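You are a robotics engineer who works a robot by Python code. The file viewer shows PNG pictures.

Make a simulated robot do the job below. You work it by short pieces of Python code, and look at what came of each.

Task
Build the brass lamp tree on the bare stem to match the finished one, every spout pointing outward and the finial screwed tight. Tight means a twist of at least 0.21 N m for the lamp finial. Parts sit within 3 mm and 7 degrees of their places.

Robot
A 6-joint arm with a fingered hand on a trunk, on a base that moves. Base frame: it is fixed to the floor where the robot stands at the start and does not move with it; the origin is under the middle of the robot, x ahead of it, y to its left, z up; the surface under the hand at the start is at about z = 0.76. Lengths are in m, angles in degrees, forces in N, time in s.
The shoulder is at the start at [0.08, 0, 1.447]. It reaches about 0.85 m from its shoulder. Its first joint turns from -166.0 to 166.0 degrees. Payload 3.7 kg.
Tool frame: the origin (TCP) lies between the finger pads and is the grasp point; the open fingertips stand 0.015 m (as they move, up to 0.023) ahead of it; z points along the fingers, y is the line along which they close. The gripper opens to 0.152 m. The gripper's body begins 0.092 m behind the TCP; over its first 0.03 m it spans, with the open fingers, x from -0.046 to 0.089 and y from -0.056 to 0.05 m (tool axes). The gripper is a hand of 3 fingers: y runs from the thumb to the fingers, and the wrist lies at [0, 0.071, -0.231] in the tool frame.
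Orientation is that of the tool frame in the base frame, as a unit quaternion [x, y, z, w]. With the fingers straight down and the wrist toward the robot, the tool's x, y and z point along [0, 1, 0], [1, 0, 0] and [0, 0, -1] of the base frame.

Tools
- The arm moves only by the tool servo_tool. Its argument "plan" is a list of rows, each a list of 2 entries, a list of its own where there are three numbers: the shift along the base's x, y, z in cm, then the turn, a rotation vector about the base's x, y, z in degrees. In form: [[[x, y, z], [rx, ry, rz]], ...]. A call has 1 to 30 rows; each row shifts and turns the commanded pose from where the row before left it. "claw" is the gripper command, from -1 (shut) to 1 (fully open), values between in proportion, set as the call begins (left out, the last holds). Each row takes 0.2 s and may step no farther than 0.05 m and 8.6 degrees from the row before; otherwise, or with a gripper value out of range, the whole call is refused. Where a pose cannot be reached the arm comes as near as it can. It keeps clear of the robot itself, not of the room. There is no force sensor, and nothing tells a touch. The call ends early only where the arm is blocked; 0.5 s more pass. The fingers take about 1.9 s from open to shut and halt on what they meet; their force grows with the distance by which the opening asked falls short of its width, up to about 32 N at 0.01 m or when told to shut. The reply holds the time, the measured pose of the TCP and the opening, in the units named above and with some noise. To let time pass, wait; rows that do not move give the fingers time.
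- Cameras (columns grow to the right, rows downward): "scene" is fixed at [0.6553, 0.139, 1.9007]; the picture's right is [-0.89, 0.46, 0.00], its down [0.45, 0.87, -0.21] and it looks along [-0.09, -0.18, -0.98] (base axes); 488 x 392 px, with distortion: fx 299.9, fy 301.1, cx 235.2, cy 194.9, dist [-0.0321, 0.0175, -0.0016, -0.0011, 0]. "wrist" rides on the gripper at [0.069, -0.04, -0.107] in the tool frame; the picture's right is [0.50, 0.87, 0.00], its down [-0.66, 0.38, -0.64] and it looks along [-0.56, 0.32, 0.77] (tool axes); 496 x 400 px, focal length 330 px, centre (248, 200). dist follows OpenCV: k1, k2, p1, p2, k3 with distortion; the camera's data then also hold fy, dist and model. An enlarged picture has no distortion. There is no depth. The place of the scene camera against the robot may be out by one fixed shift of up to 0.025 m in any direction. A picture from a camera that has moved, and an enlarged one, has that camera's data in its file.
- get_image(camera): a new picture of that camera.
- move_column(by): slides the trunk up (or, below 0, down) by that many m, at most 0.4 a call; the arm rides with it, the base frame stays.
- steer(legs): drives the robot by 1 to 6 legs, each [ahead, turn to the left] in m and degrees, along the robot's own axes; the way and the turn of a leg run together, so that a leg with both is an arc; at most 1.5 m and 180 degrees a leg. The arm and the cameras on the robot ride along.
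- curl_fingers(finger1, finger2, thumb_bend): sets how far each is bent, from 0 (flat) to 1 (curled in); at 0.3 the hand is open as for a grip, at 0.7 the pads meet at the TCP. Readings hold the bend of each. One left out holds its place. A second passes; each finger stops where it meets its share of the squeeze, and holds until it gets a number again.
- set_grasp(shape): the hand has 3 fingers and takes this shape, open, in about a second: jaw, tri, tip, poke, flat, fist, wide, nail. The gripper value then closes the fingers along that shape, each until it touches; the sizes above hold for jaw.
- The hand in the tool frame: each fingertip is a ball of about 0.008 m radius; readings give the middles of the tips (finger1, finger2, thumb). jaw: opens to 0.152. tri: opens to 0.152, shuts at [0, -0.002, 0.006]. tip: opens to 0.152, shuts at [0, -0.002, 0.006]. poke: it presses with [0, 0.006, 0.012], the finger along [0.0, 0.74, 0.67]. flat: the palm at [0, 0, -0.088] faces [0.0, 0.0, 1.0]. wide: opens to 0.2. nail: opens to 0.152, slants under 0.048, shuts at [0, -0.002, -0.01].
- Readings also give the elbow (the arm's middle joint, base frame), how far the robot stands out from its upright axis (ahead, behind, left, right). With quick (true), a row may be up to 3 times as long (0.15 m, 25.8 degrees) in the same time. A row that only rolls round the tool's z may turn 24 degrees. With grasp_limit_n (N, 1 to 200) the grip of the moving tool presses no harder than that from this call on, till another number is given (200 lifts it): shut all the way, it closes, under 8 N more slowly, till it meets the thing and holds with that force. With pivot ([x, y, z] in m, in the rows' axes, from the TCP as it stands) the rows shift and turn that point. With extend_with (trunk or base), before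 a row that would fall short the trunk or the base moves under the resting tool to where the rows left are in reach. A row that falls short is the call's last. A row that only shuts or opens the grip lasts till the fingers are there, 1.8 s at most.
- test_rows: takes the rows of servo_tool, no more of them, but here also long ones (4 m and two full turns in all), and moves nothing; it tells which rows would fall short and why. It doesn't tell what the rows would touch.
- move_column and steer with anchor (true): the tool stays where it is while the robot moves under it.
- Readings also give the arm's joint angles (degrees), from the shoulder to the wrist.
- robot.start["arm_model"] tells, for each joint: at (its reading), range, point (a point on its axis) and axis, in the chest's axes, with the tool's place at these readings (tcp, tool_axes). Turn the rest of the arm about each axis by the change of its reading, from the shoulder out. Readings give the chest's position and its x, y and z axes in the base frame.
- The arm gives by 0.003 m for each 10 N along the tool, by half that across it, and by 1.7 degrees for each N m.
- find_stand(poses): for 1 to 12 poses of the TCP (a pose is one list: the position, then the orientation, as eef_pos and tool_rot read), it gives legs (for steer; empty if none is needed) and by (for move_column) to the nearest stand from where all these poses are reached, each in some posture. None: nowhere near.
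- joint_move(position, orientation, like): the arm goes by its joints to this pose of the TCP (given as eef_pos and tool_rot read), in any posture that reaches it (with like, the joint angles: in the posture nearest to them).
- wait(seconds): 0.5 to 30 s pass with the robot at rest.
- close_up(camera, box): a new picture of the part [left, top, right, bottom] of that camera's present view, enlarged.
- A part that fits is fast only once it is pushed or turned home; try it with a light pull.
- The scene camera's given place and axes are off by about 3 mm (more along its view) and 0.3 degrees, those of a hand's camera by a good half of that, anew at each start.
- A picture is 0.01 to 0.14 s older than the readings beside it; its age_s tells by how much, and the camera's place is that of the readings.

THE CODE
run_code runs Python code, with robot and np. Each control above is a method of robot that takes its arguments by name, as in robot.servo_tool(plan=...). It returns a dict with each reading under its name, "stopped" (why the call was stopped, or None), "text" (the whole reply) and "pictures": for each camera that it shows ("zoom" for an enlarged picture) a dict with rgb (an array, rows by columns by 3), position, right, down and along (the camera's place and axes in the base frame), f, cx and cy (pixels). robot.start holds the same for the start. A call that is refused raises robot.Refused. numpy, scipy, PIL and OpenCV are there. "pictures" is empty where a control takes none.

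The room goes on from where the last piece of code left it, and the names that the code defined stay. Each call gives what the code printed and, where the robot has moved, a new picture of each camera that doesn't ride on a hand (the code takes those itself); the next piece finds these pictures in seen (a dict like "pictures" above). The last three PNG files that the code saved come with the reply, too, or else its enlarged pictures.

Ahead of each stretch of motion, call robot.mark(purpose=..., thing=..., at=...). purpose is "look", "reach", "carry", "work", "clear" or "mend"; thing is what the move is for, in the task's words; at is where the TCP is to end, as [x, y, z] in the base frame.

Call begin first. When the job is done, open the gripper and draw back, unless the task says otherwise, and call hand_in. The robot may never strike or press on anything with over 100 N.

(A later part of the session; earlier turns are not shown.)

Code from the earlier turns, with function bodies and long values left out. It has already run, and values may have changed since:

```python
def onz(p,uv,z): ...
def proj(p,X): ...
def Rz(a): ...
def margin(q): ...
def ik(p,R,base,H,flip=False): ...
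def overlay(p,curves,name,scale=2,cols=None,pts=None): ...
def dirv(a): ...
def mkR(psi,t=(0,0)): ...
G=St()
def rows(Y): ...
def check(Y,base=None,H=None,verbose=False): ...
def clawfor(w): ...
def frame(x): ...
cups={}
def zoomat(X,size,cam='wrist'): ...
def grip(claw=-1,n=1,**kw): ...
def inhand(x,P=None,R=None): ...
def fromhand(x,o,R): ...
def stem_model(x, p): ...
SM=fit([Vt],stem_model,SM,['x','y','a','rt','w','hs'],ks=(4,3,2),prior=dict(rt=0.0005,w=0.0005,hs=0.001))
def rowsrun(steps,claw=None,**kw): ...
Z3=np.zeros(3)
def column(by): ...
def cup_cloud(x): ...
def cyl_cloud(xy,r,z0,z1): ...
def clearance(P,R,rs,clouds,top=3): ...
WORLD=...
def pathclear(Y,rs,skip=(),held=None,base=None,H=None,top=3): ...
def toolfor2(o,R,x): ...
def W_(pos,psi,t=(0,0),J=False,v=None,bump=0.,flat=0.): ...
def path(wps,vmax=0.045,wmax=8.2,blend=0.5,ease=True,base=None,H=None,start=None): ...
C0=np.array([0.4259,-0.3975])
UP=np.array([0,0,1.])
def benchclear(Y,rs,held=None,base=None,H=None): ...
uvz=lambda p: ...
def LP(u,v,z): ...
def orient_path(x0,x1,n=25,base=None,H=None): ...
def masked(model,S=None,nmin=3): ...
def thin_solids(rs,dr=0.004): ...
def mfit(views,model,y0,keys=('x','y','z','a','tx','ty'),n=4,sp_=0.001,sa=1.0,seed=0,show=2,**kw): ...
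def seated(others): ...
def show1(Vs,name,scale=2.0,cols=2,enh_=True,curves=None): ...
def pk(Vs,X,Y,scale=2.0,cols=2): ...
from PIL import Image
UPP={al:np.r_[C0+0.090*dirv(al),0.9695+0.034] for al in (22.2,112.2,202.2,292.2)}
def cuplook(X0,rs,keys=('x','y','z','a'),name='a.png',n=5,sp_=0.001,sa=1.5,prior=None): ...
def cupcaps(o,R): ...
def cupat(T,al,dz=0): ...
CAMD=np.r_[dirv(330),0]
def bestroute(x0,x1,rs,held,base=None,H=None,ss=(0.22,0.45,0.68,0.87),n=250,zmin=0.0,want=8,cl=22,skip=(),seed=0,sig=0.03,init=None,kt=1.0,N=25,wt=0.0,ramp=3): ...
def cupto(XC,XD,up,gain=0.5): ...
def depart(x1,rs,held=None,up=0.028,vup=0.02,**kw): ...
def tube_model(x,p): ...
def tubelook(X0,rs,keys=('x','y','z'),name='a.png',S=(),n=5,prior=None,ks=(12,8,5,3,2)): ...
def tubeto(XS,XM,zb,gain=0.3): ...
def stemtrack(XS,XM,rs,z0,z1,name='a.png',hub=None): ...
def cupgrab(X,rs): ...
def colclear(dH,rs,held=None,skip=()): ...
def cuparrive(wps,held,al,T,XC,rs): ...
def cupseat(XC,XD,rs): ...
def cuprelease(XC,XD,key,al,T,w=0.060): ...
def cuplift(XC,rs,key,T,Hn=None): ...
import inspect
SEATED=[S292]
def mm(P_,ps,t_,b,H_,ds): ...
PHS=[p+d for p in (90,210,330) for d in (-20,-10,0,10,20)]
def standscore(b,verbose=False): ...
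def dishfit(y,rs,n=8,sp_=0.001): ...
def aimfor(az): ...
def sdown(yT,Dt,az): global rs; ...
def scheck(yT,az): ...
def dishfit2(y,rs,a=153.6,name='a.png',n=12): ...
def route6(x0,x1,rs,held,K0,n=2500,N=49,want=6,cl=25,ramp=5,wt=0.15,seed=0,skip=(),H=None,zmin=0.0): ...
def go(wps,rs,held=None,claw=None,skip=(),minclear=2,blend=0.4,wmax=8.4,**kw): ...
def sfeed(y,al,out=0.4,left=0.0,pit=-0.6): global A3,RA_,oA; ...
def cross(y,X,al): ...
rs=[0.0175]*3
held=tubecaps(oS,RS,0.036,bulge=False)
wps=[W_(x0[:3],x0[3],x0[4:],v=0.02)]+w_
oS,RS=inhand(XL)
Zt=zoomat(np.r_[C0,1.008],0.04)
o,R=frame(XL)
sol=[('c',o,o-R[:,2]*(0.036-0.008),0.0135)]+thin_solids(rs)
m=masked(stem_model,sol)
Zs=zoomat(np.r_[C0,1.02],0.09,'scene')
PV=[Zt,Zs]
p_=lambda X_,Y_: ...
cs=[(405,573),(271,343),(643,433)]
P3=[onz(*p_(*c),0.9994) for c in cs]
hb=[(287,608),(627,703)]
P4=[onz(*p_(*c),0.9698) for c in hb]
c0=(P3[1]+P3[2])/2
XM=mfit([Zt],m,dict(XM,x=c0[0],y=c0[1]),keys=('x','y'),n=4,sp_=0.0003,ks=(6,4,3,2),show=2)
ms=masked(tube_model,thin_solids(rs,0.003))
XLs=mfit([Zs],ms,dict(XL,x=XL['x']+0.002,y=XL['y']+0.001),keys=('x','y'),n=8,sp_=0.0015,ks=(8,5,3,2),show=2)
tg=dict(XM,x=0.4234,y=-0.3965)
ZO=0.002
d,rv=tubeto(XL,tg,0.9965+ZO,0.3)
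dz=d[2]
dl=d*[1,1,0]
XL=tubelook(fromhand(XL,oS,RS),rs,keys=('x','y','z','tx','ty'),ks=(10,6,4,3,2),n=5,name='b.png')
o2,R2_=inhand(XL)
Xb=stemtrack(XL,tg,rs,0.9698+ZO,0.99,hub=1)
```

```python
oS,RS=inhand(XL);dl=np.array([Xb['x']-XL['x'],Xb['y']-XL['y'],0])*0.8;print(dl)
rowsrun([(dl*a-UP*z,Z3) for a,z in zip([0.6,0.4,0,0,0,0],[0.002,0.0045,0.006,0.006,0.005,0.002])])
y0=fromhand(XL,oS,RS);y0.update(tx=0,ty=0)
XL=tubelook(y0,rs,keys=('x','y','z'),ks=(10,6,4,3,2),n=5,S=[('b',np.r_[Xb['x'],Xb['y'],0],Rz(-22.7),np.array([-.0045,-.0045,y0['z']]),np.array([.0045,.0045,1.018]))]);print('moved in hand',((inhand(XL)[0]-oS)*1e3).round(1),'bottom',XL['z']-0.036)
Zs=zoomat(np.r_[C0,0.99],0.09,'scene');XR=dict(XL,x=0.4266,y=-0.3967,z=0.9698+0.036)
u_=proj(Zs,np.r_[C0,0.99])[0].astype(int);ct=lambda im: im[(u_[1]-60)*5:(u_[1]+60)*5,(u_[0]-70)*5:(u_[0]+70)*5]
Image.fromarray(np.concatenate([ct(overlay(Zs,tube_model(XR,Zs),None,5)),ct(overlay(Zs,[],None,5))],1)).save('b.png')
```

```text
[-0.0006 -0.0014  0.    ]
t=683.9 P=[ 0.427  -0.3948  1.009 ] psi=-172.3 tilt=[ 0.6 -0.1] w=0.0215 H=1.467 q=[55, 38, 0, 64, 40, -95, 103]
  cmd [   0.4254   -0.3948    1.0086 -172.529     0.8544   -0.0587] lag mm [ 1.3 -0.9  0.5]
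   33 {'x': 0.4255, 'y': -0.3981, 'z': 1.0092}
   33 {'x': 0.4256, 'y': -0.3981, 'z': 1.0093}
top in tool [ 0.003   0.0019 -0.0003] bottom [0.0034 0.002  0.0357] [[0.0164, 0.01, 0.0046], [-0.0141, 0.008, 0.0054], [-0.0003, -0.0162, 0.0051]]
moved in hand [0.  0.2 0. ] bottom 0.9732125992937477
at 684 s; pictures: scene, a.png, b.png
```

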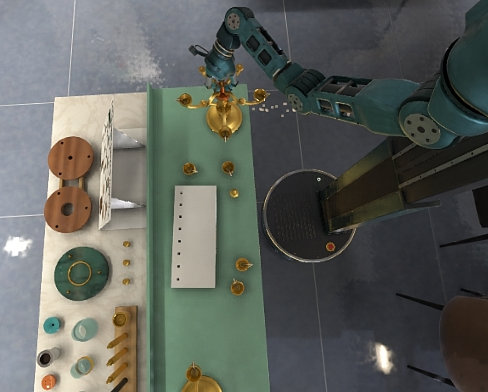

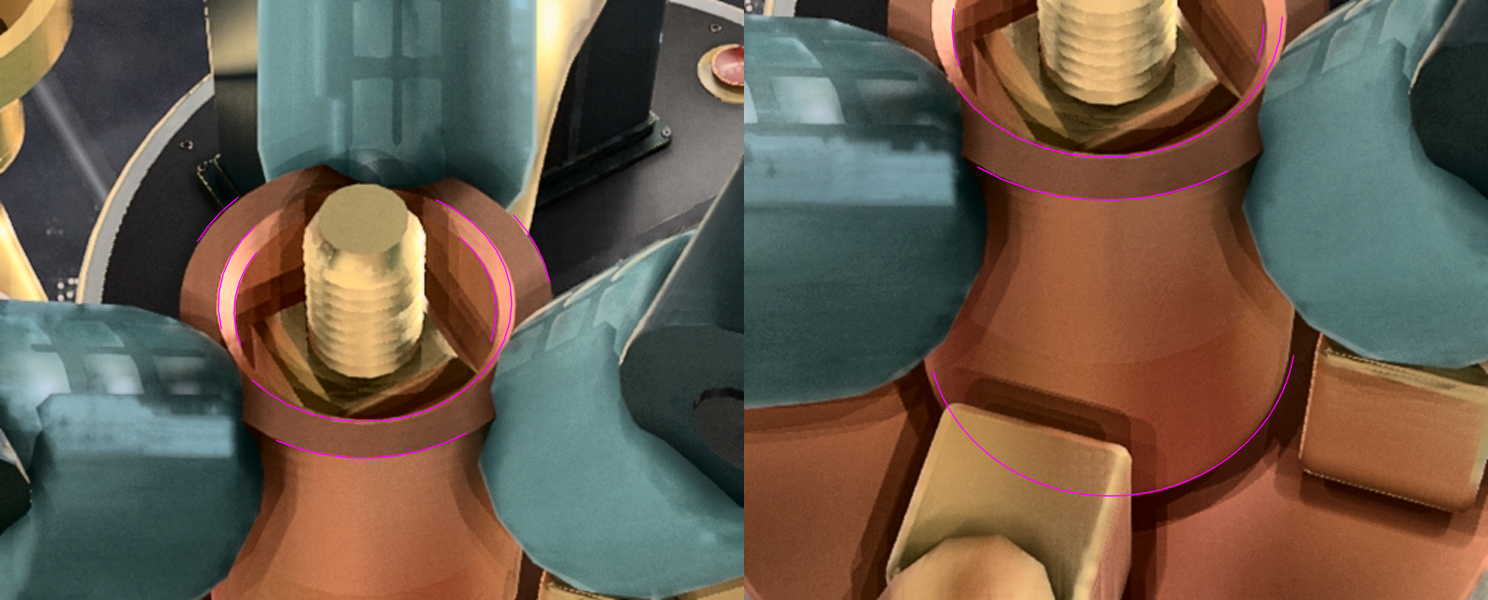

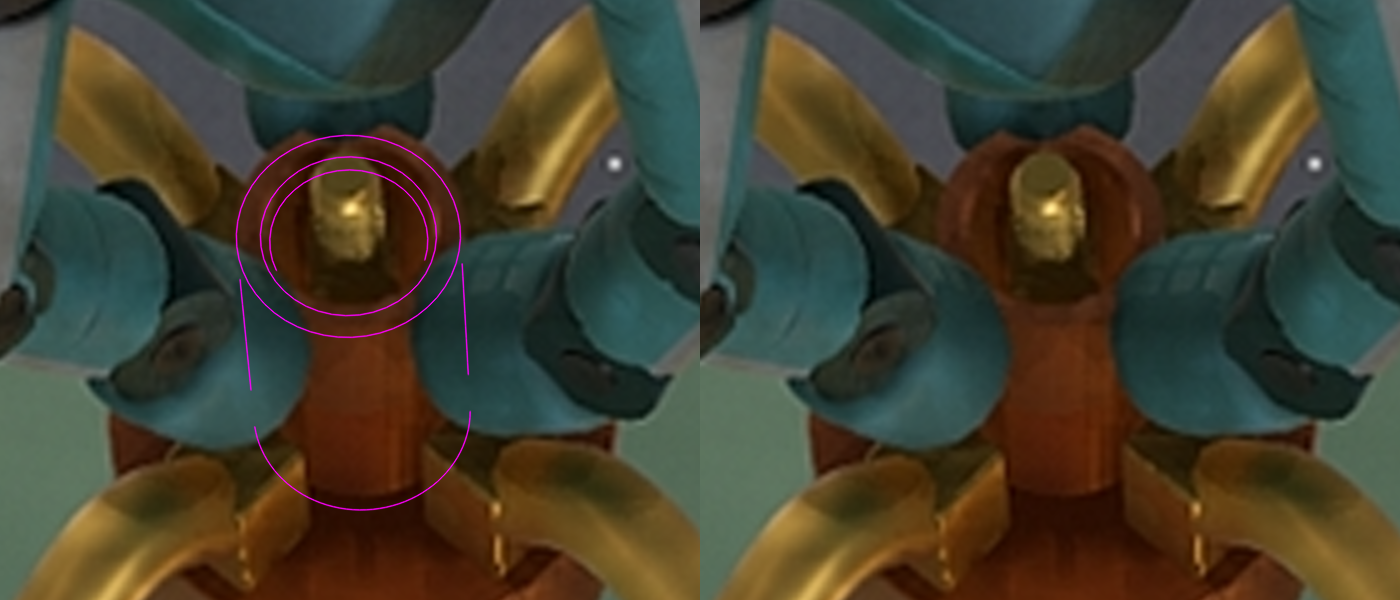

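```python
rowsrun([(-UP*0.0015+np.array([-0.0004,0.0002,0]),Z3),(-UP*0.001,Z3)])
robot.mark(purpose='clear',thing='copper sleeve',at=[float(v) for v in G.cmd[:3]+UP*0.03])
grip(clawfor(0.031),n=2);rs=[0.0235]*3
Zs=zoomat(np.r_[C0,0.99],0.09,'scene')
Xs_=mfit([Zs],masked(tube_model,thin_solids(rs,0.002)+seated(SEATED)),XR,keys=('z',),n=4,sp_=0.001,ks=(5,3,2),show=2)
Image.fromarray(np.concatenate([ct(overlay(Zs,tube_model(XR,Zs),None,5)),ct(overlay(Zs,[],None,5))],1)).save('b.png')
WORLD['sleeveOn']=cyl_cloud(C0,0.0126,0.972,1.004)
best,bc,fin=standscore(G.base)
for k in ('cup4','cup5','cup6','cup7'):
    c=cups[k];P0=np.array([c['x'],c['y'],0.793]);W2={n:v for n,v in WORLD.items() if n!=k}
    for ph in PHS:
        ps=c['a']-90+ph;ms=[(H_,round(mm(P0,ps,(0,0),G.base,H_,(-0.004,0.036)))) for H_ in (1.29,1.33,1.37,1.40,1.43,1.468)];ms=[m_ for m_ in ms if m_[1]>=9]
        if not ms: continue
        pl=[(int(al),round(m_),round(ik(UPP[al]+UP*0.033,mkR(al-90+ph),G.base,1.468)[6])) for al in UPP for m_ in [mm(UPP[al]+UP*0.033,al-90+ph,(0,0),G.base,1.468,(0,0.023))] if m_>=9]
        if pl: print(k,ph,'pick',ms[-2:],'j7',round(ik(P0,mkR(ps),G.base,ms[-1][0])[6]),clearance(P0,mkR(ps),[0.037]*3,W2,1),'place',pl)
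```

```text
t=684.8 P=[ 0.4259 -0.3944  1.0076] psi=-172.4 tilt=[ 0.6 -0.1] w=0.0215 H=1.467 q=[55, 38, 0, 64, 40, -95, 103]
  cmd [   0.425    -0.3946    1.0061 -172.529     0.8544   -0.0587] lag mm [ 0.6 -0.3  1.3]
t=686.3 P=[ 0.426  -0.3942  1.0072] psi=-172.3 tilt=[ 0.7 -0.1] w=0.0307 H=1.467 q=[55, 38, 0, 64, 40, -95, 103]
tips [[0.0208, 0.012, 0.0057], [-0.0195, 0.0121, 0.0059], [-0.0003, -0.0236, 0.0063]] bend [0.62, 0.62, 0.62]
   37 {'z': 1.0061}
   37 {'z': 1.0061}
cup4 70 pick [(1.33, 31), (1.37, 26)] j7 -130 [(71.8, 'f1p', 'cup5')] place [(112, 11, -160), (202, 12, 101)]
cup5 70 pick [(1.43, 30), (1.468, 31)] j7 -78 [(1.5, 'palm', 'C67')] place [(112, 11, -160), (202, 12, 101)]
cup5 110 pick [(1.43, 41), (1.468, 46)] j7 -119 [(-3.8, 'cam', 'C67')] place [(22, 12, -101), (112, 10, 161)]
cup5 210 pick [(1.43, 36), (1.468, 35)] j7 86 [(-2.2, 'palm', 'C67')] place [(22, 12, 159)]
cup5 220 pick [(1.43, 30), (1.468, 30)] j7 77 [(-4.9, 'wrist', 'C67')] place [(22, 22, 148), (292, 20, -117)]
cup5 230 pick [(1.43, 24), (1.468, 24)] j7 69 [(-7.6, 'wrist', 'C67')] place [(22, 29, 138), (292, 28, -130)]
cup6 70 pick [(1.43, 40), (1.468, 28)] j7 -88 [(14.6, 'f2d', 'cup7')] place [(112, 11, -160), (202, 12, 101)]
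cup6 110 pick [(1.43, 24), (1.468, 28)] j7 -138 [(24.4, 'thd', 'cup7')] place [(22, 12, -101), (112, 10, 161)]
cup6 210 pick [(1.43, 30), (1.468, 13)] j7 70 [(26.3, 'thd', 'cup7')] place [(22, 12, 159)]
cup6 220 pick [(1.4, 19), (1.43, 25)] j7 72 [(31.5, 'f1d', 'cup7')] place [(22, 22, 148), (292, 20, -117)]
cup6 230 pick [(1.4, 14), (1.43, 20)] j7 63 [(24.4, 'f1d', 'cup7')] place [(22, 29, 138), (292, 28, -130)]
cup7 70 pick [(1.4, 36), (1.43, 20)] j7 104 [(30.9, 'f2d', 'cup6')] place [(112, 11, -160), (202, 12, 101)]
cup7 110 pick [(1.33, 17), (1.37, 23)] j7 78 [(10.5, 'f2d', 'cup6')] place [(22, 12, -101), (112, 10, 161)]
cup7 310 pick [(1.37, 30), (1.4, 15)] j7 -82 [(30.9, 'f1d', 'cup6')] place [(202, 28, -138), (292, 29, 130)]
cup7 320 pick [(1.37, 35), (1.4, 25)] j7 -93 [(24.1, 'f1d', 'cup6')] place [(202, 23, -148), (292, 21, 118)]
cup7 330 pick [(1.4, 32), (1.43, 12)] j7 -94 [(17.9, 'f1m', 'cup6')] place [(202, 13, -158)]
at 686 s; pictures: scene, b.png
```

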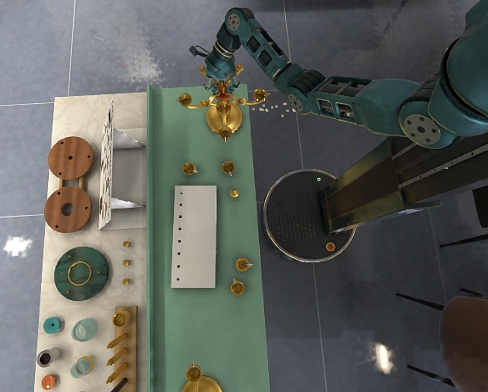

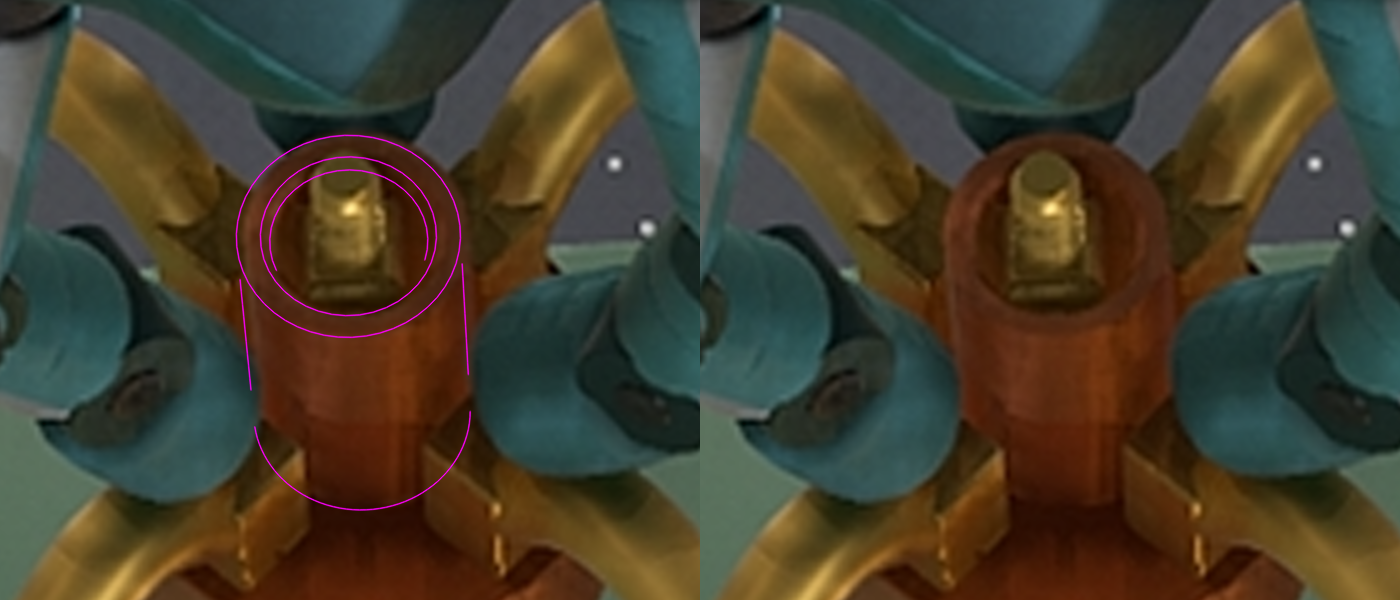

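```python
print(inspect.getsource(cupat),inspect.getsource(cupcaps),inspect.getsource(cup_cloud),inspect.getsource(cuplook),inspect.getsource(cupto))
c=cups['cup5'];P0=np.array([c['x'],c['y'],0.7925]);W2={n:v for n,v in WORLD.items() if n!='cup5'};X0=cupat(np.array([c['x'],c['y'],0.791-0.032]),c['a'])
for ph in (70,80,90,100,110,190,200,210,220,230):
    ps=c['a']-90+ph
    for tl in (0,6,9):
        best=None
        for dr in (36,66,96,126):
            t_=-tl*dirv(dr-90);R_=mkR(ps,t_)
            cl=min(clearance(P0+d,R_,[0.037]*3,W2,1)[0] for d in (0*UP,-R_[:,2]*0.018,-R_[:,2]*0.034))
            if best is None or cl>best[0]: best=(cl,dr,t_,R_)
        cl,dr,t_,R_=best;o_,Rr=R_.T@(frame(X0)[0]-P0),R_.T@frame(X0)[1]
        pl=[(int(al),round(m_)) for al in UPP for m_ in [mm(*toolfor2(o_,Rr,cupat(UPP[al],al)),G.base,1.468,(0,0.023))] if m_>=7]
        if pl: print(ph,tl,dr,(-R_[:,2]).round(2),cl,'pick',round(mm(P0,ps,t_,G.base,1.468,(-0.004,0.036))),'place',pl)
```

```text
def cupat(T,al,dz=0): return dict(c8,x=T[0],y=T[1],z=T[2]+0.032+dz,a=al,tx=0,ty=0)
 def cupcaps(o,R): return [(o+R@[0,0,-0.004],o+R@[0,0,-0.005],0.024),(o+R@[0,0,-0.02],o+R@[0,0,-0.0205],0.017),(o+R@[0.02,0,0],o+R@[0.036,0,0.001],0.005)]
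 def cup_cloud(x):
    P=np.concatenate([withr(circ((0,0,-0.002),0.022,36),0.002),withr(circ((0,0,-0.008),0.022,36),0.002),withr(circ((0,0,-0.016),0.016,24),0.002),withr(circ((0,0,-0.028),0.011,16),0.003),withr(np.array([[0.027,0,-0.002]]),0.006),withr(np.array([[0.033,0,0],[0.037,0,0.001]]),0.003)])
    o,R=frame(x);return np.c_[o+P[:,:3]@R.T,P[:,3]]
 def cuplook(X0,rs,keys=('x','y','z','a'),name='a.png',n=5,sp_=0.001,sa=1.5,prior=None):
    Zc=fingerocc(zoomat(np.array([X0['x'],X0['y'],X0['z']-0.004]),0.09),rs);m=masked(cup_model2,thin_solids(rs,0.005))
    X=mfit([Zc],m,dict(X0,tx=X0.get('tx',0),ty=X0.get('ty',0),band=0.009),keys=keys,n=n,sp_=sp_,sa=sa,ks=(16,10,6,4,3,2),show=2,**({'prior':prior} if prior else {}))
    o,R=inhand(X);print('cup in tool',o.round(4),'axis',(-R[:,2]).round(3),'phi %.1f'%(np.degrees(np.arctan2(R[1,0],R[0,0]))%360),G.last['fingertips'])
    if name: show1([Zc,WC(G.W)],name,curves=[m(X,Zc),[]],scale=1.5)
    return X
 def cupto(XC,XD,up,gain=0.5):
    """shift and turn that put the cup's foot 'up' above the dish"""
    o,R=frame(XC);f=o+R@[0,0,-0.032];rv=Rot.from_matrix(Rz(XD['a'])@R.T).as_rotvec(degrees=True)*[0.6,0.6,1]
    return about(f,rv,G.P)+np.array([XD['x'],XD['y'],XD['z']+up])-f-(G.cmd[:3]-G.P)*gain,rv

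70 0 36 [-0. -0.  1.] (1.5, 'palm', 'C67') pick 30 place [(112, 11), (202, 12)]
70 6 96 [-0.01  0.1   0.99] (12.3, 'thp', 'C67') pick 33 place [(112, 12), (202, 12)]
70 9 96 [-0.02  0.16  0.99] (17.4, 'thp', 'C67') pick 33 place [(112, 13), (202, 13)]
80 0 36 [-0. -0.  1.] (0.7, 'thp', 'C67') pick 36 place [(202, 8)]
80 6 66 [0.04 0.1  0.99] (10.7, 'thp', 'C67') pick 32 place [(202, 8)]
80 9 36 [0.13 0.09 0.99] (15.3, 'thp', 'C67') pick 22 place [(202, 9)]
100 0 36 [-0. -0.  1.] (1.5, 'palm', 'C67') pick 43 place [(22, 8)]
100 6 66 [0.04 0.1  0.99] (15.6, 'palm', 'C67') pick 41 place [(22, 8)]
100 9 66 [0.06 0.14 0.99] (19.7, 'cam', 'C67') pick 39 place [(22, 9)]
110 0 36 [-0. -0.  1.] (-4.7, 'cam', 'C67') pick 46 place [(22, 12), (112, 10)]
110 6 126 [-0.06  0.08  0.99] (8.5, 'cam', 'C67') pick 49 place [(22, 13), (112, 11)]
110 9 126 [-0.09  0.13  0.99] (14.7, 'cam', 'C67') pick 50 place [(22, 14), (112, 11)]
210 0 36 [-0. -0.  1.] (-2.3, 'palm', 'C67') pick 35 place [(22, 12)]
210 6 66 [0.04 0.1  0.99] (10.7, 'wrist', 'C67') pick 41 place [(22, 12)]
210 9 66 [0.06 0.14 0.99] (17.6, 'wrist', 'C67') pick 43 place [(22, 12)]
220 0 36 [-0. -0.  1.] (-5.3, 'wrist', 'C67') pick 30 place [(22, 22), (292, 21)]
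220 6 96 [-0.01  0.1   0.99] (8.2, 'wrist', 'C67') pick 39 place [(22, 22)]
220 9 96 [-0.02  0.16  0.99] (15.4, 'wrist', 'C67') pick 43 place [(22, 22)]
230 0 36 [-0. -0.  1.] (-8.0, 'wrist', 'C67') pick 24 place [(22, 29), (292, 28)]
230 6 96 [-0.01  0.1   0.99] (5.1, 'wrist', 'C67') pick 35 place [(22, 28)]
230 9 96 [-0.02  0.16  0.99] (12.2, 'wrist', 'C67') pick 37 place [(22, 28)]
at 686 s; pictures: none, as the robot has not moved
```

```python
rowsrun([(UP*z,Z3) for z in (0.006,0.013,0.012,0.005)])
rs=[0.037]*3
def cupreach2(key,ph,Hn,rs,up=0.0,claw=None,t_=(0,0),K0=None,**kw):
    c=cups[key];psg=c['a']-90+ph;P0=np.array([c['x'],c['y'],0.793]);dH=0 if Hn is None else Hn-G.H;R_=mkR(psg,t_);Pp=P0-R_[:,2]*0.036-UP*dH
    print('at the cup',[round(margin(ik(P0+UP*d,R_,G.base,G.H+dH))) for d in (-0.004,0.036)])
    robot.mark(purpose='reach',thing='cup',at=[float(v) for v in P0])
    a=dict(n=700,cl=28,want=7,kt=0.5,wt=0.15,N=33,ramp=3);a.update(kw);x1=np.r_[Pp,psg,t_]
    wps=depart(x1,rs,up=up,**a) if up else bestroute(G.cmd,x1,rs,None,**a)
    Y=path(wps,start=G.cmd,wmax=8.4,blend=0.4);cl=pathclear(Y[3:-2],rs);assert cl[0][0]>8
    go(wps,rs,minclear=1,claw=claw)
    if dH:
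        assert colclear(dH,rs)>8;column(dH)
    return cuplook(dict(c,z=0.7915),rs,sp_=0.002,n=8)
X=cupreach2('cup6',225,1.425,rs,claw=clawfor(0.058))
```

```text
t=687.5 P=[ 0.4262 -0.3946  1.0434] psi=-172.4 tilt=[ 0.7 -0.2] w=0.0306 H=1.467 q=[55, 39, 0, 69, 41, -100, 108]
  cmd [   0.425    -0.3946    1.0421 -172.529     0.8544   -0.0587] lag mm [1.1 0.1 1.9]
at the cup [31, 21]
route margin 7.0 clear 28.8 length 0.691 turn 99 lean share 0.61 ['u 0.0710 v 0.1320 z 1.0650', 'u 0.0965 v 0.2686 z 0.9904', 'u 0.0566 v 0.3833 z 0.9330', 'u -0.0011 v 0.5090 z 0.8948']
  clear mm [(35.4, 'S22', 'f1t', 1), (226.8, 'wall', 'f1d', 7)]
rows 17 min margin 7.4 end margin 21.4 max joint step 6.1 max tilt 0.9
  clear mm [(24.3, 'stem', 'f1t', 1), (27.7, 'S22', 'tht', 2), (28.3, 'sleeveOn', 'f1t', 1)]
  steps 8.4 0.045
t=691.4 P=[0.6312 0.1674 0.8721] psi=-73.8 tilt=[-0.1 -0.4] w=0.0582 H=1.467 q=[-23, 23, 0, 60, 39, -93, 75]
  lag mm/deg [2.2 1.1 0.8] [-0.07 -0.01 -0.4 ]
  column clear [(25.8, 'cup6', 'f2t', 1)]
t=692.5 P=[0.6322 0.166  0.8296] psi=-73.8 tilt=[-0.  -0.3] w=0.0582 H=1.428 q=[-23, 23, 0, 59, 39, -93, 75]
  lag mm/deg [ 2. -0. -0.] [-0.11  0.01 -0.13]
   93 {'x': 0.6305, 'y': 0.1631, 'z': 0.7901, 'a': 152.1}
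   91 {'x': 0.6305, 'y': 0.1631, 'z': 0.7901, 'a': 152.1}
cup in tool [-0.0027  0.0022  0.0395] axis [-0.005 -0.002  1.   ] phi 224.1 [[0.0315, 0.0192, 0.0059], [-0.0322, 0.02, 0.0056], [-0.0002, -0.0364, 0.0058]]
at 693 s; pictures: scene, a.png
```

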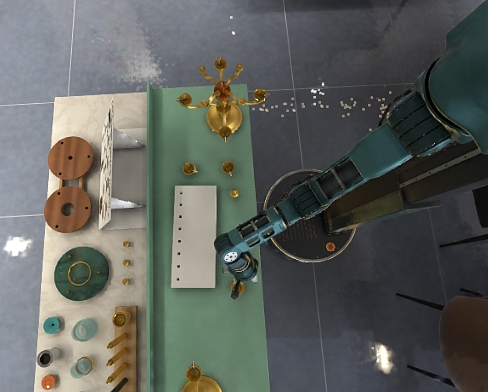

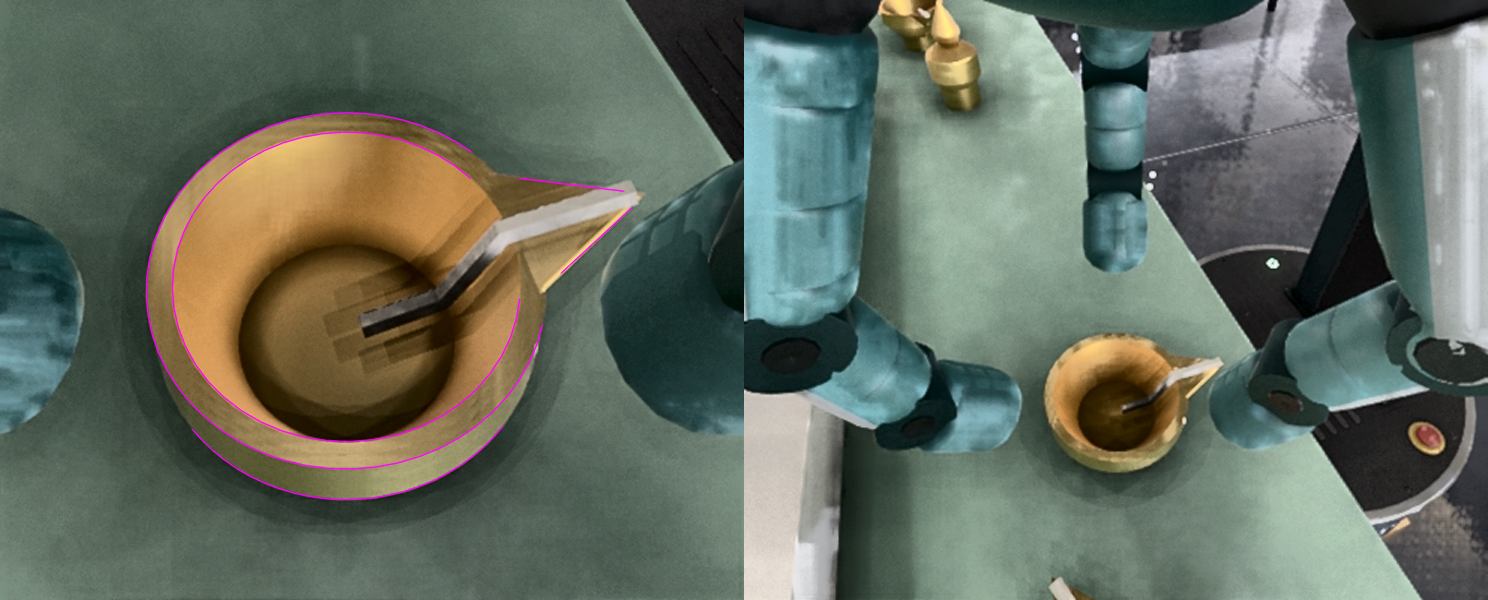

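```python
UPP={al:np.r_[np.array([0.4266,-0.3967])+0.0908*dirv(al-0.4),1.0022] for al in (22.2,112.2,202.2,292.2)}
XC=cupgrab(X,rs); rs=[0.032]*3
XC=cuplift(XC,rs,'cup6',UPP[292.2],1.468)
def cupcarry_plan2(al,T,XC,rs,K0=None,**kw):
    oC,RC=inhand(XC);held=cupcaps(oC,RC);Pf,psf,tf=toolfor2(oC,RC,cupat(T,al));Pp=Pf+UP*0.023-mkR(psf)@CAMD*0.015
    Z=orient_path(G.cmd,np.r_[Pp,psf,tf]);psf+=360*round((Z[-1,3]-psf)/360);x1=np.r_[Pp,psf,tf];print('from',G.cmd.round(3),'to',x1.round(3),uvz(Pp),round(margin(ik(Pp,mkR(psf,tf),G.base,G.H))))
    if K0 is None:
        a=dict(n=900,cl=30,want=7,wt=0.15,ramp=3,N=37);a.update(kw);wps=bestroute(G.cmd,x1,rs,held,**a)
    else:
        a=dict(n=1200,cl=28,want=7);a.update(kw);wps,_=route6(G.cmd,x1,rs,held,[np.r_[LP(*p),G.cmd[3]+(psf-G.cmd[3])*f_,0,0] for p,f_ in K0],**a)
    Y=path(wps,start=G.cmd,wmax=8.4,blend=0.4);check(Y);pathclear(Y[:-3],rs,(),held);benchclear(Y,rs,held)
    print(robot.test_rows(plan=rows(Y[::2] if len(Y)>31 else Y))['text'].split('\n')[0]);return wps,held
wps,held=cupcarry_plan2(292.2,UPP[292.2],XC,rs)
```

```text
t=693.8 P=[0.6298 0.1656 0.7917] psi=-73.7 tilt=[ 0.  -0.3] w=0.0582 H=1.428 q=[-23, 26, 0, 46, 39, -84, 68]
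  cmd [  0.6301   0.1634   0.7919 -73.7302   0.0084  -0.2081] lag mm [ 0.2  2.2 -0.1]
   87 {'x': 0.6296, 'y': 0.1645, 'z': 0.7892, 'a': 152.2}
   87 {'x': 0.6296, 'y': 0.1645, 'z': 0.7892, 'a': 152.2}
cup in tool [-0.0005  0.001   0.0024] axis [-0.006 -0.001  1.   ] phi 224.1 [[0.0315, 0.0192, 0.0059], [-0.0322, 0.02, 0.0056], [-0.0002, -0.0364, 0.0058]]
t=695.1 P=[0.6297 0.1655 0.7912] psi=-73.7 tilt=[ 0.  -0.3] w=0.043 H=1.427 q=[-23, 26, 0, 46, 39, -84, 68]
tips [[0.024, 0.0131, 0.0058], [-0.0241, 0.0145, 0.0059], [-0.0004, -0.0291, 0.0049]] bend [0.6, 0.6, 0.58]
   70 {'x': 0.6292, 'y': 0.1644, 'z': 0.7894, 'a': 152.7, 'tx': 0.0, 'ty': -0.6}
   67 {'x': 0.6292, 'y': 0.1644, 'z': 0.7894, 'a': 152.6, 'tx': 0.1, 'ty': -0.6}
cup in tool [-0.0008  0.0009  0.0018] axis [0.006 0.002 1.   ] phi 223.5 [[0.024, 0.0131, 0.0058], [-0.0241, 0.0145, 0.0059], [-0.0004, -0.0291, 0.0049]]
  column clear [(30.8, 'cup7', 'f1d', 1)]
t=696.2 P=[0.6302 0.1657 0.8331] psi=-73.8 tilt=[-0.1 -0. ] w=0.0428 H=1.469 q=[-23, 26, 0, 46, 39, -85, 68]
  lag mm/deg [0.7 2.1 1.3] [-0.08 -0.04  0.14]
   70 {'x': 0.6297, 'y': 0.1645, 'z': 0.8313, 'a': 152.6, 'tx': -0.0, 'ty': -0.3}
   68 {'x': 0.6297, 'y': 0.1645, 'z': 0.8313, 'a': 152.6, 'tx': -0.0, 'ty': -0.2}
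cup in tool [-0.0008  0.001   0.0018] axis [0.004 0.    1.   ] phi 223.5 [[0.024, 0.0131, 0.0058], [-0.0241, 0.0145, 0.0059], [-0.0004, -0.0291, 0.0049]]
from [  0.63    0.164   0.833 -73.771  -0.009  -0.138] to [ 0.474 -0.48   1.059 65.744 -0.119 -0.21 ] u 0.0769 v -0.0568 z 1.0590 25
route margin 7.8 clear 26.9 length 0.765 turn 140 lean share 0.28 ['u 0.0825 v 0.4764 z 0.8831', 'u 0.1439 v 0.3136 z 0.9524', 'u 0.1429 v 0.1481 z 1.0045', 'u 0.1170 v 0.0128 z 1.0410']
rows 20 min margin 7.8 end margin 25.0 max joint step 11.2 max tilt 12.9
  clear mm [(28.8, 'S22', 'f1t', 17), (42.9, 'cup7', 'held', 1), (55.5, 'S292', 'thm', 17)]
  bench (0.034, 'held', 0)
every row is in reach
at 696 s; pictures: scene, a.png
```

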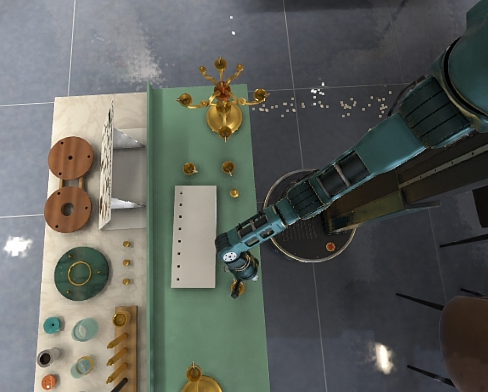

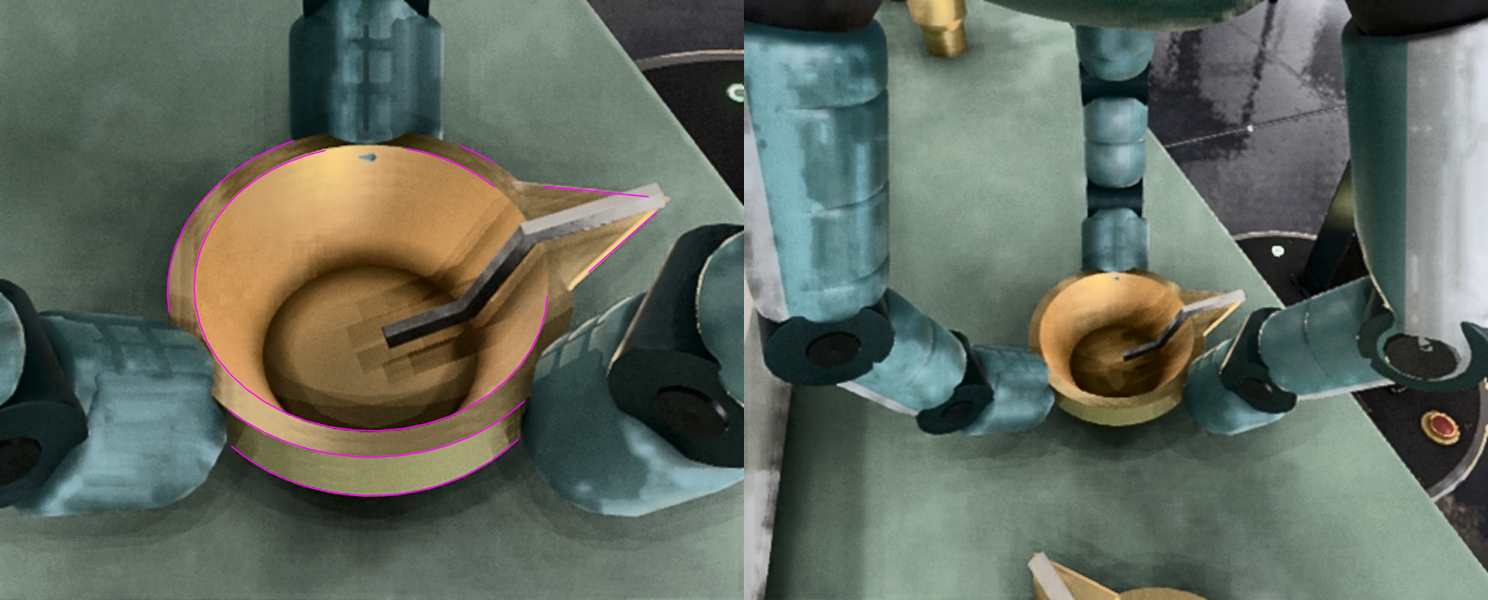

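```python
XC,XD=cuparrive(wps,held,292.2,UPP[292.2],XC,rs)
```

```text
rows 20 min margin 7.8 end margin 25.0 max joint step 11.2 max tilt 12.9
  clear mm [(8.6, 'S292', 'held', 20), (28.8, 'S22', 'f1t', 17), (42.9, 'cup7', 'held', 1)]
  steps 8.4 0.045
t=700.7 P=[ 0.4751 -0.481   1.0588] psi=65.8 tilt=[-0.3 -0.4] w=0.0426 H=1.469 q=[41, 55, 0, 40, -33, -71, -123]
  lag mm/deg [-0.3 -0.6 -0.2] [ 0.09 -0.17 -0.12]
   71 {'x': 0.4766, 'y': -0.4801, 'z': 1.0567, 'a': -67.4, 'tx': -0.0, 'ty': -0.2}
   70 {'x': 0.4767, 'y': -0.4801, 'z': 1.0567, 'a': -67.4, 'tx': -0.1, 'ty': -0.2}
cup in tool [-0.001   0.0014  0.002 ] axis [0.004 0.003 1.   ] phi 223.1 [[0.0231, 0.013, 0.0055], [-0.0241, 0.0145, 0.0059], [-0.0004, -0.0291, 0.0049]]
   58 {'x': 0.4613, 'y': -0.4818, 'a': 290.8}
   58 {'x': 0.4613, 'y': -0.4818, 'a': 291.0}
foot minus dish: out 4.3 left 14.9 up 23.0  yaw 1.8 tilt [-0.  -0.2]
   58 {'x': 0.4612, 'y': -0.4818, 'z': 1.0022, 'a': 291.3}
   57 {'x': 0.4612, 'y': -0.4818, 'z': 1.0022, 'a': 291.2}
foot minus dish: out 4.0 left 15.2 up 22.5  yaw 1.3 tilt [-0.  -0.2]
at 701 s; pictures: scene, a.png
```

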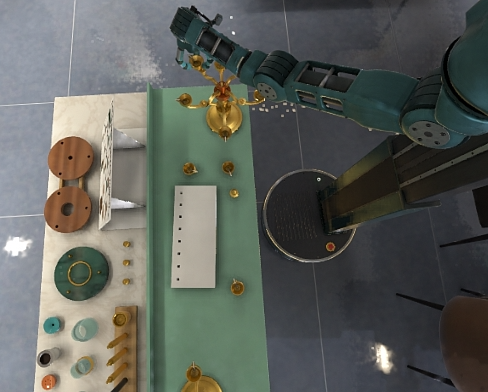

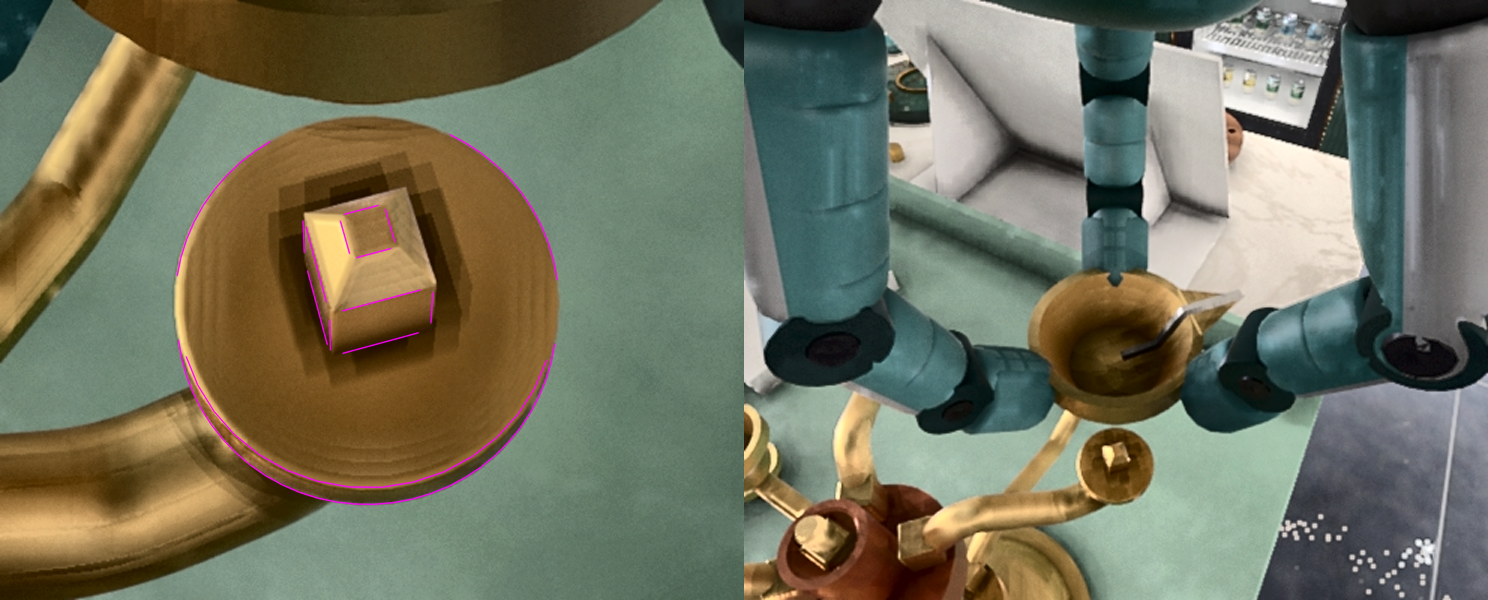

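```python
XC,XD,okk=cupseat(XC,XD,rs);print(okk)
if okk: Xr=cuprelease(XC,XD,'C292',292.2,UPP[292.2],0.058)
```

```text
t=702.0 P=[ 0.4596 -0.4806  1.0498] psi=64.5 tilt=[-0.1 -0.3] w=0.0426 H=1.468 q=[42, 54, 0, 40, -33, -71, -122]
  cmd [ 0.4588 -0.4822  1.0498 64.4343 -0.16   -0.1229] lag mm [ 0.4  0.8 -0.4]
   68 {'x': 0.4611, 'y': -0.4798, 'z': 1.0478, 'a': -68.8, 'tx': 0.1, 'ty': -0.0}
   67 {'x': 0.4611, 'y': -0.4798, 'z': 1.0477, 'a': -68.8, 'tx': 0.0, 'ty': -0.1}
cup in tool [-0.001   0.0014  0.002 ] axis [0.005 0.001 1.   ] phi 223.3 [[0.0231, 0.0137, 0.0057], [-0.0241, 0.0145, 0.0059], [-0.0004, -0.0291, 0.0049]]
   24 {'x': 0.4603, 'y': -0.4796}
   19 {'x': 0.4603, 'y': -0.4796}
foot minus dish: out 0.4 left 0.7 up 13.5  yaw -0.1 tilt [ 0.1 -0. ]
t=703.3 P=[ 0.4582 -0.4799  1.0437] psi=64.5 tilt=[-0.3 -0.2] w=0.0426 H=1.468 q=[42, 53, 0, 41, -33, -70, -122]
  cmd [ 0.4579 -0.482   1.0413 64.5072 -0.2053 -0.1222] lag mm [-0.3  2.4  1.6]
   73 {'x': 0.4597, 'y': -0.4791, 'z': 1.0418, 'a': -68.7, 'tx': -0.6, 'ty': -0.2}
   70 {'x': 0.4597, 'y': -0.4791, 'z': 1.0418, 'a': -68.7, 'tx': -0.6, 'ty': -0.2}
cup in tool [-0.0011  0.0014  0.0019] axis [-0.002 -0.006  1.   ] phi 223.2 [[0.0233, 0.0134, 0.0053], [-0.0248, 0.014, 0.0062], [-0.0004, -0.0291, 0.0049]]
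foot above dish 7.6 moved in hand [-0.1 -0.1 -0.1]
t=704.6 P=[ 0.4579 -0.4832  1.0345] psi=64.4 tilt=[-0.2 -0.3] w=0.0424 H=1.468 q=[42, 54, 0, 37, -34, -68, -120]
  cmd [ 0.4579 -0.482   1.0329 64.5072 -0.2053 -0.1222] lag mm [-0.4 -0.8  1.7]
   57 {'x': 0.4598, 'y': -0.4825, 'z': 1.0327, 'a': -68.4, 'tx': -0.4, 'ty': 0.2}
   56 {'x': 0.4598, 'y': -0.4825, 'z': 1.0327, 'a': -68.4, 'tx': -0.4, 'ty': 0.3}
cup in tool [-0.0013  0.0014  0.0018] axis [ 0.007 -0.007  1.   ] phi 222.8 [[0.0233, 0.0134, 0.0053], [-0.0248, 0.014, 0.0062], [-0.0004, -0.0291, 0.0049]]
foot above dish -1.5
True
t=705.7 P=[ 0.4574 -0.4813  1.0335] psi=64.4 tilt=[-0.1 -0.2] w=0.0598 H=1.468 q=[42, 54, 0, 37, -34, -68, -120]
tips [[0.0317, 0.0177, 0.0062], [-0.0321, 0.0191, 0.0061], [-0.0005, -0.0383, 0.0059]] bend [0.55, 0.55, 0.54]
   69 {'x': 0.4611, 'y': -0.4836, 'z': 1.031, 'a': -67.6, 'tx': 1.8, 'ty': 0.5}
   68 {'x': 0.4611, 'y': -0.4836, 'z': 1.0311, 'a': -67.6, 'tx': 1.7, 'ty': 0.5}
cup in tool [-0.0043 -0.0005  0.0025] axis [0.026 0.025 0.999] phi 222.0 [[0.0317, 0.0177, 0.0062], [-0.0321, 0.0191, 0.0061], [-0.0005, -0.0383, 0.0059]]
rim above dish 28.8 tilt [1.8 0.5] yaw 0.2
at 706 s; pictures: scene, a.png, b.png
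```

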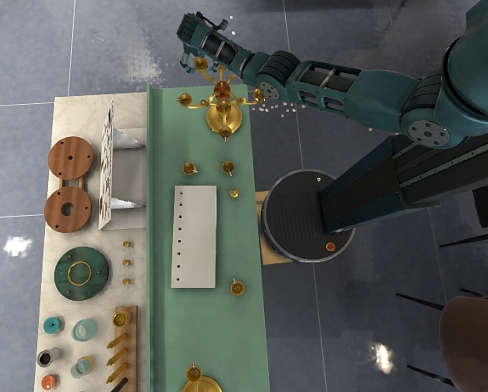

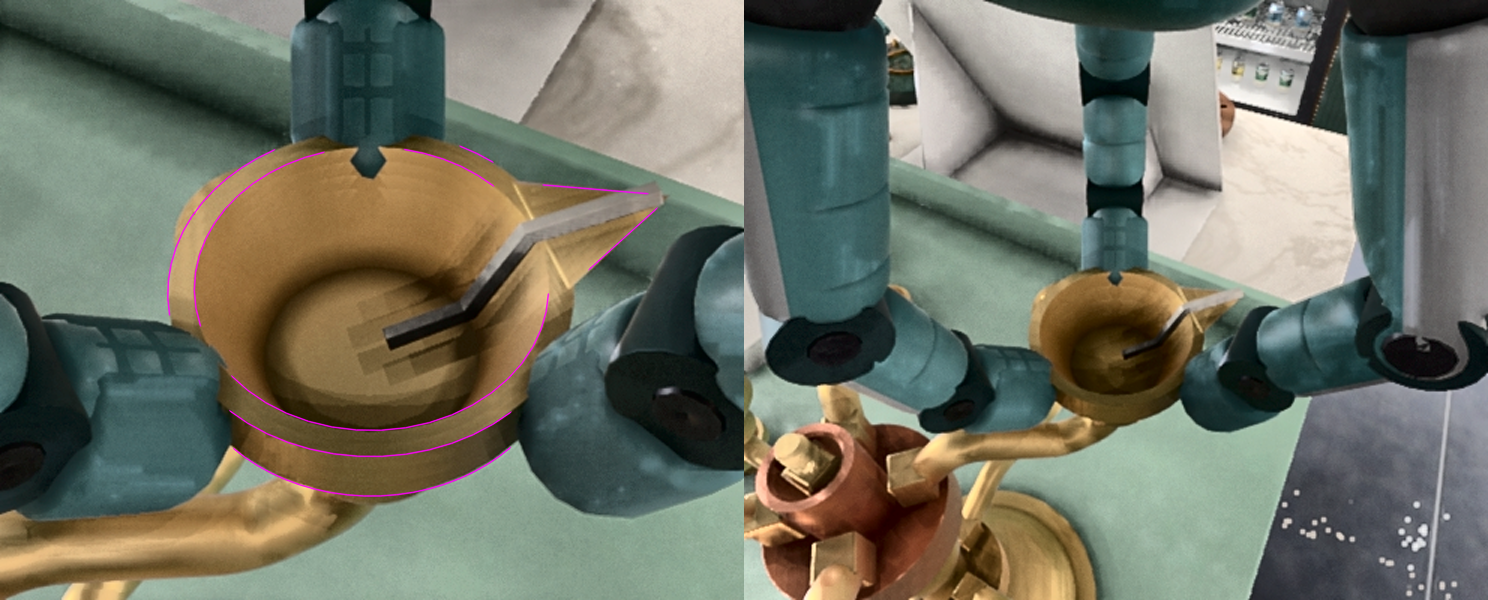

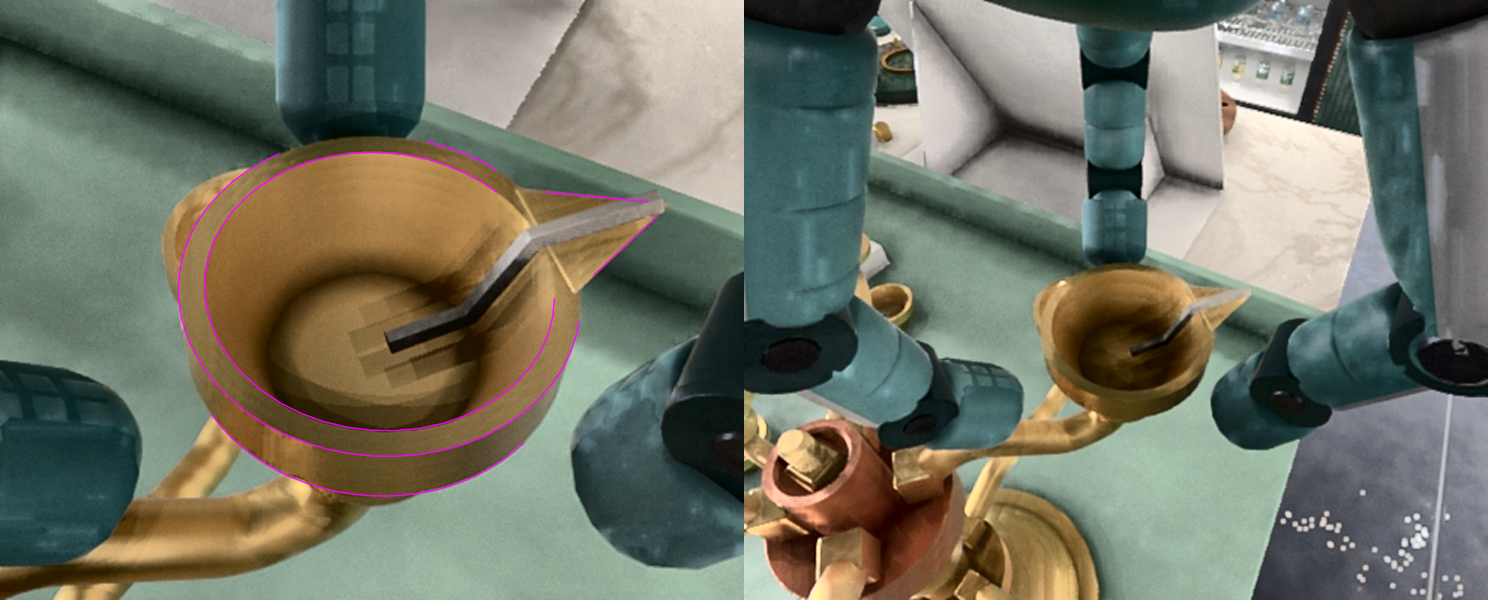

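```python
def cupreach3(key,ph,Hn,rs,Xr,t_=(0,0),K0=None,**kw):
    c=cups[key];psg=c['a']-90+ph;P0=np.array([c['x'],c['y'],0.793]);dH=0 if Hn is None else Hn-G.H;R_=mkR(psg,t_);Pp=P0-R_[:,2]*0.036-UP*dH
    print('at the cup',[round(margin(ik(P0+UP*d,R_,G.base,G.H+dH))) for d in (-0.004,0.036)])
    robot.mark(purpose='reach',thing='cup',at=[float(v) for v in P0])
    o_=inhand(Xr)[0];sh=G.R@np.r_[(o_[:2]-[0,0.0012])*0.8,0];x0=G.cmd.copy();x0[:3]+=sh+UP*0.028
    x1=np.r_[Pp,psg,t_];Z=orient_path(x0,x1);x1[3]+=360*round((Z[-1,3]-x1[3])/360)
    if K0 is None:
        a=dict(n=800,cl=28,want=7,kt=0.5,wt=0.15,N=37,ramp=3);a.update(kw);w_=bestroute(x0,x1,rs,None,**a)
    else:
        a=dict(n=1000,cl=26,want=7,N=41);a.update(kw);w_,_=route6(x0,x1,rs,None,[np.r_[LP(*p),x0[3]+(x1[3]-x0[3])*f_,0,0] for p,f_ in K0],**a)
    wps=[W_(G.cmd[:3]+sh+UP*0.006,x0[3],x0[4:],v=0.012),W_(x0[:3],x0[3],x0[4:],v=0.02)]+w_
    Y=path(wps,start=G.cmd,wmax=8.4,blend=0.4);cl=pathclear(Y[4:-2],rs);assert cl[0][0]>8
    go(wps,rs,minclear=-3)
    if dH:
        assert colclear(dH,rs)>8;column(dH)
    return cuplook(dict(c,z=0.7915),rs,sp_=0.002,n=8)
rs=[0.037]*3
X=cupreach3('cup7',313,1.375,rs,Xr)
```

```text
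at the cup [33, 32]
route margin 13.4 clear 29.2 length 0.778 turn 63 lean share 0.13 ['u 0.0556 v 0.0883 z 1.0838', 'u 0.0302 v 0.2659 z 1.0532', 'u 0.0056 v 0.4396 z 1.0047', 'u -0.0102 v 0.5843 z 0.9608']
  clear mm [(42.1, 'C292', 'tht', 1), (53.3, 'S22', 'tht', 3), (67.6, 'S292', 'tht', 1)]
rows 21 min margin 13.4 end margin 32.1 max joint step 16.7 max tilt 0.2
  clear mm [(2.8, 'C292', 'f2t', 1), (25.3, 'S292', 'f2t', 1), (40.0, 'sleeveOn', 'f1d', 1)]
  steps 8.4 0.045
t=710.4 P=[0.6822 0.237  0.9234] psi=127.9 tilt=[-0.1  0.2] w=0.0597 H=1.468 q=[-48, 30, 0, 60, -40, -83, -98]
  lag mm/deg [-0.8  3.6  0.8] [ 0.16 -0.13  0.17]
  column clear [(25.7, 'cup7', 'tht', 1)]
t=712.0 P=[0.6818 0.2378 0.8301] psi=128.0 tilt=[-0.   0.1] w=0.0597 H=1.375 q=[-48, 30, 0, 60, -40, -83, -98]
  lag mm/deg [-1.4  2.4  0.7] [0.14 0.01 0.11]
   99 {'x': 0.6828, 'y': 0.2354, 'z': 0.79, 'a': -94.9}
   95 {'x': 0.6828, 'y': 0.2354, 'z': 0.79, 'a': -94.3}
cup in tool [ 0.0006 -0.0026  0.0401] axis [-0.002 -0.001  1.   ] phi 312.9 [[0.0319, 0.0192, 0.006], [-0.0327, 0.0188, 0.0059], [-0.0005, -0.0383, 0.0059]]
at 712 s; pictures: scene, a.png
```

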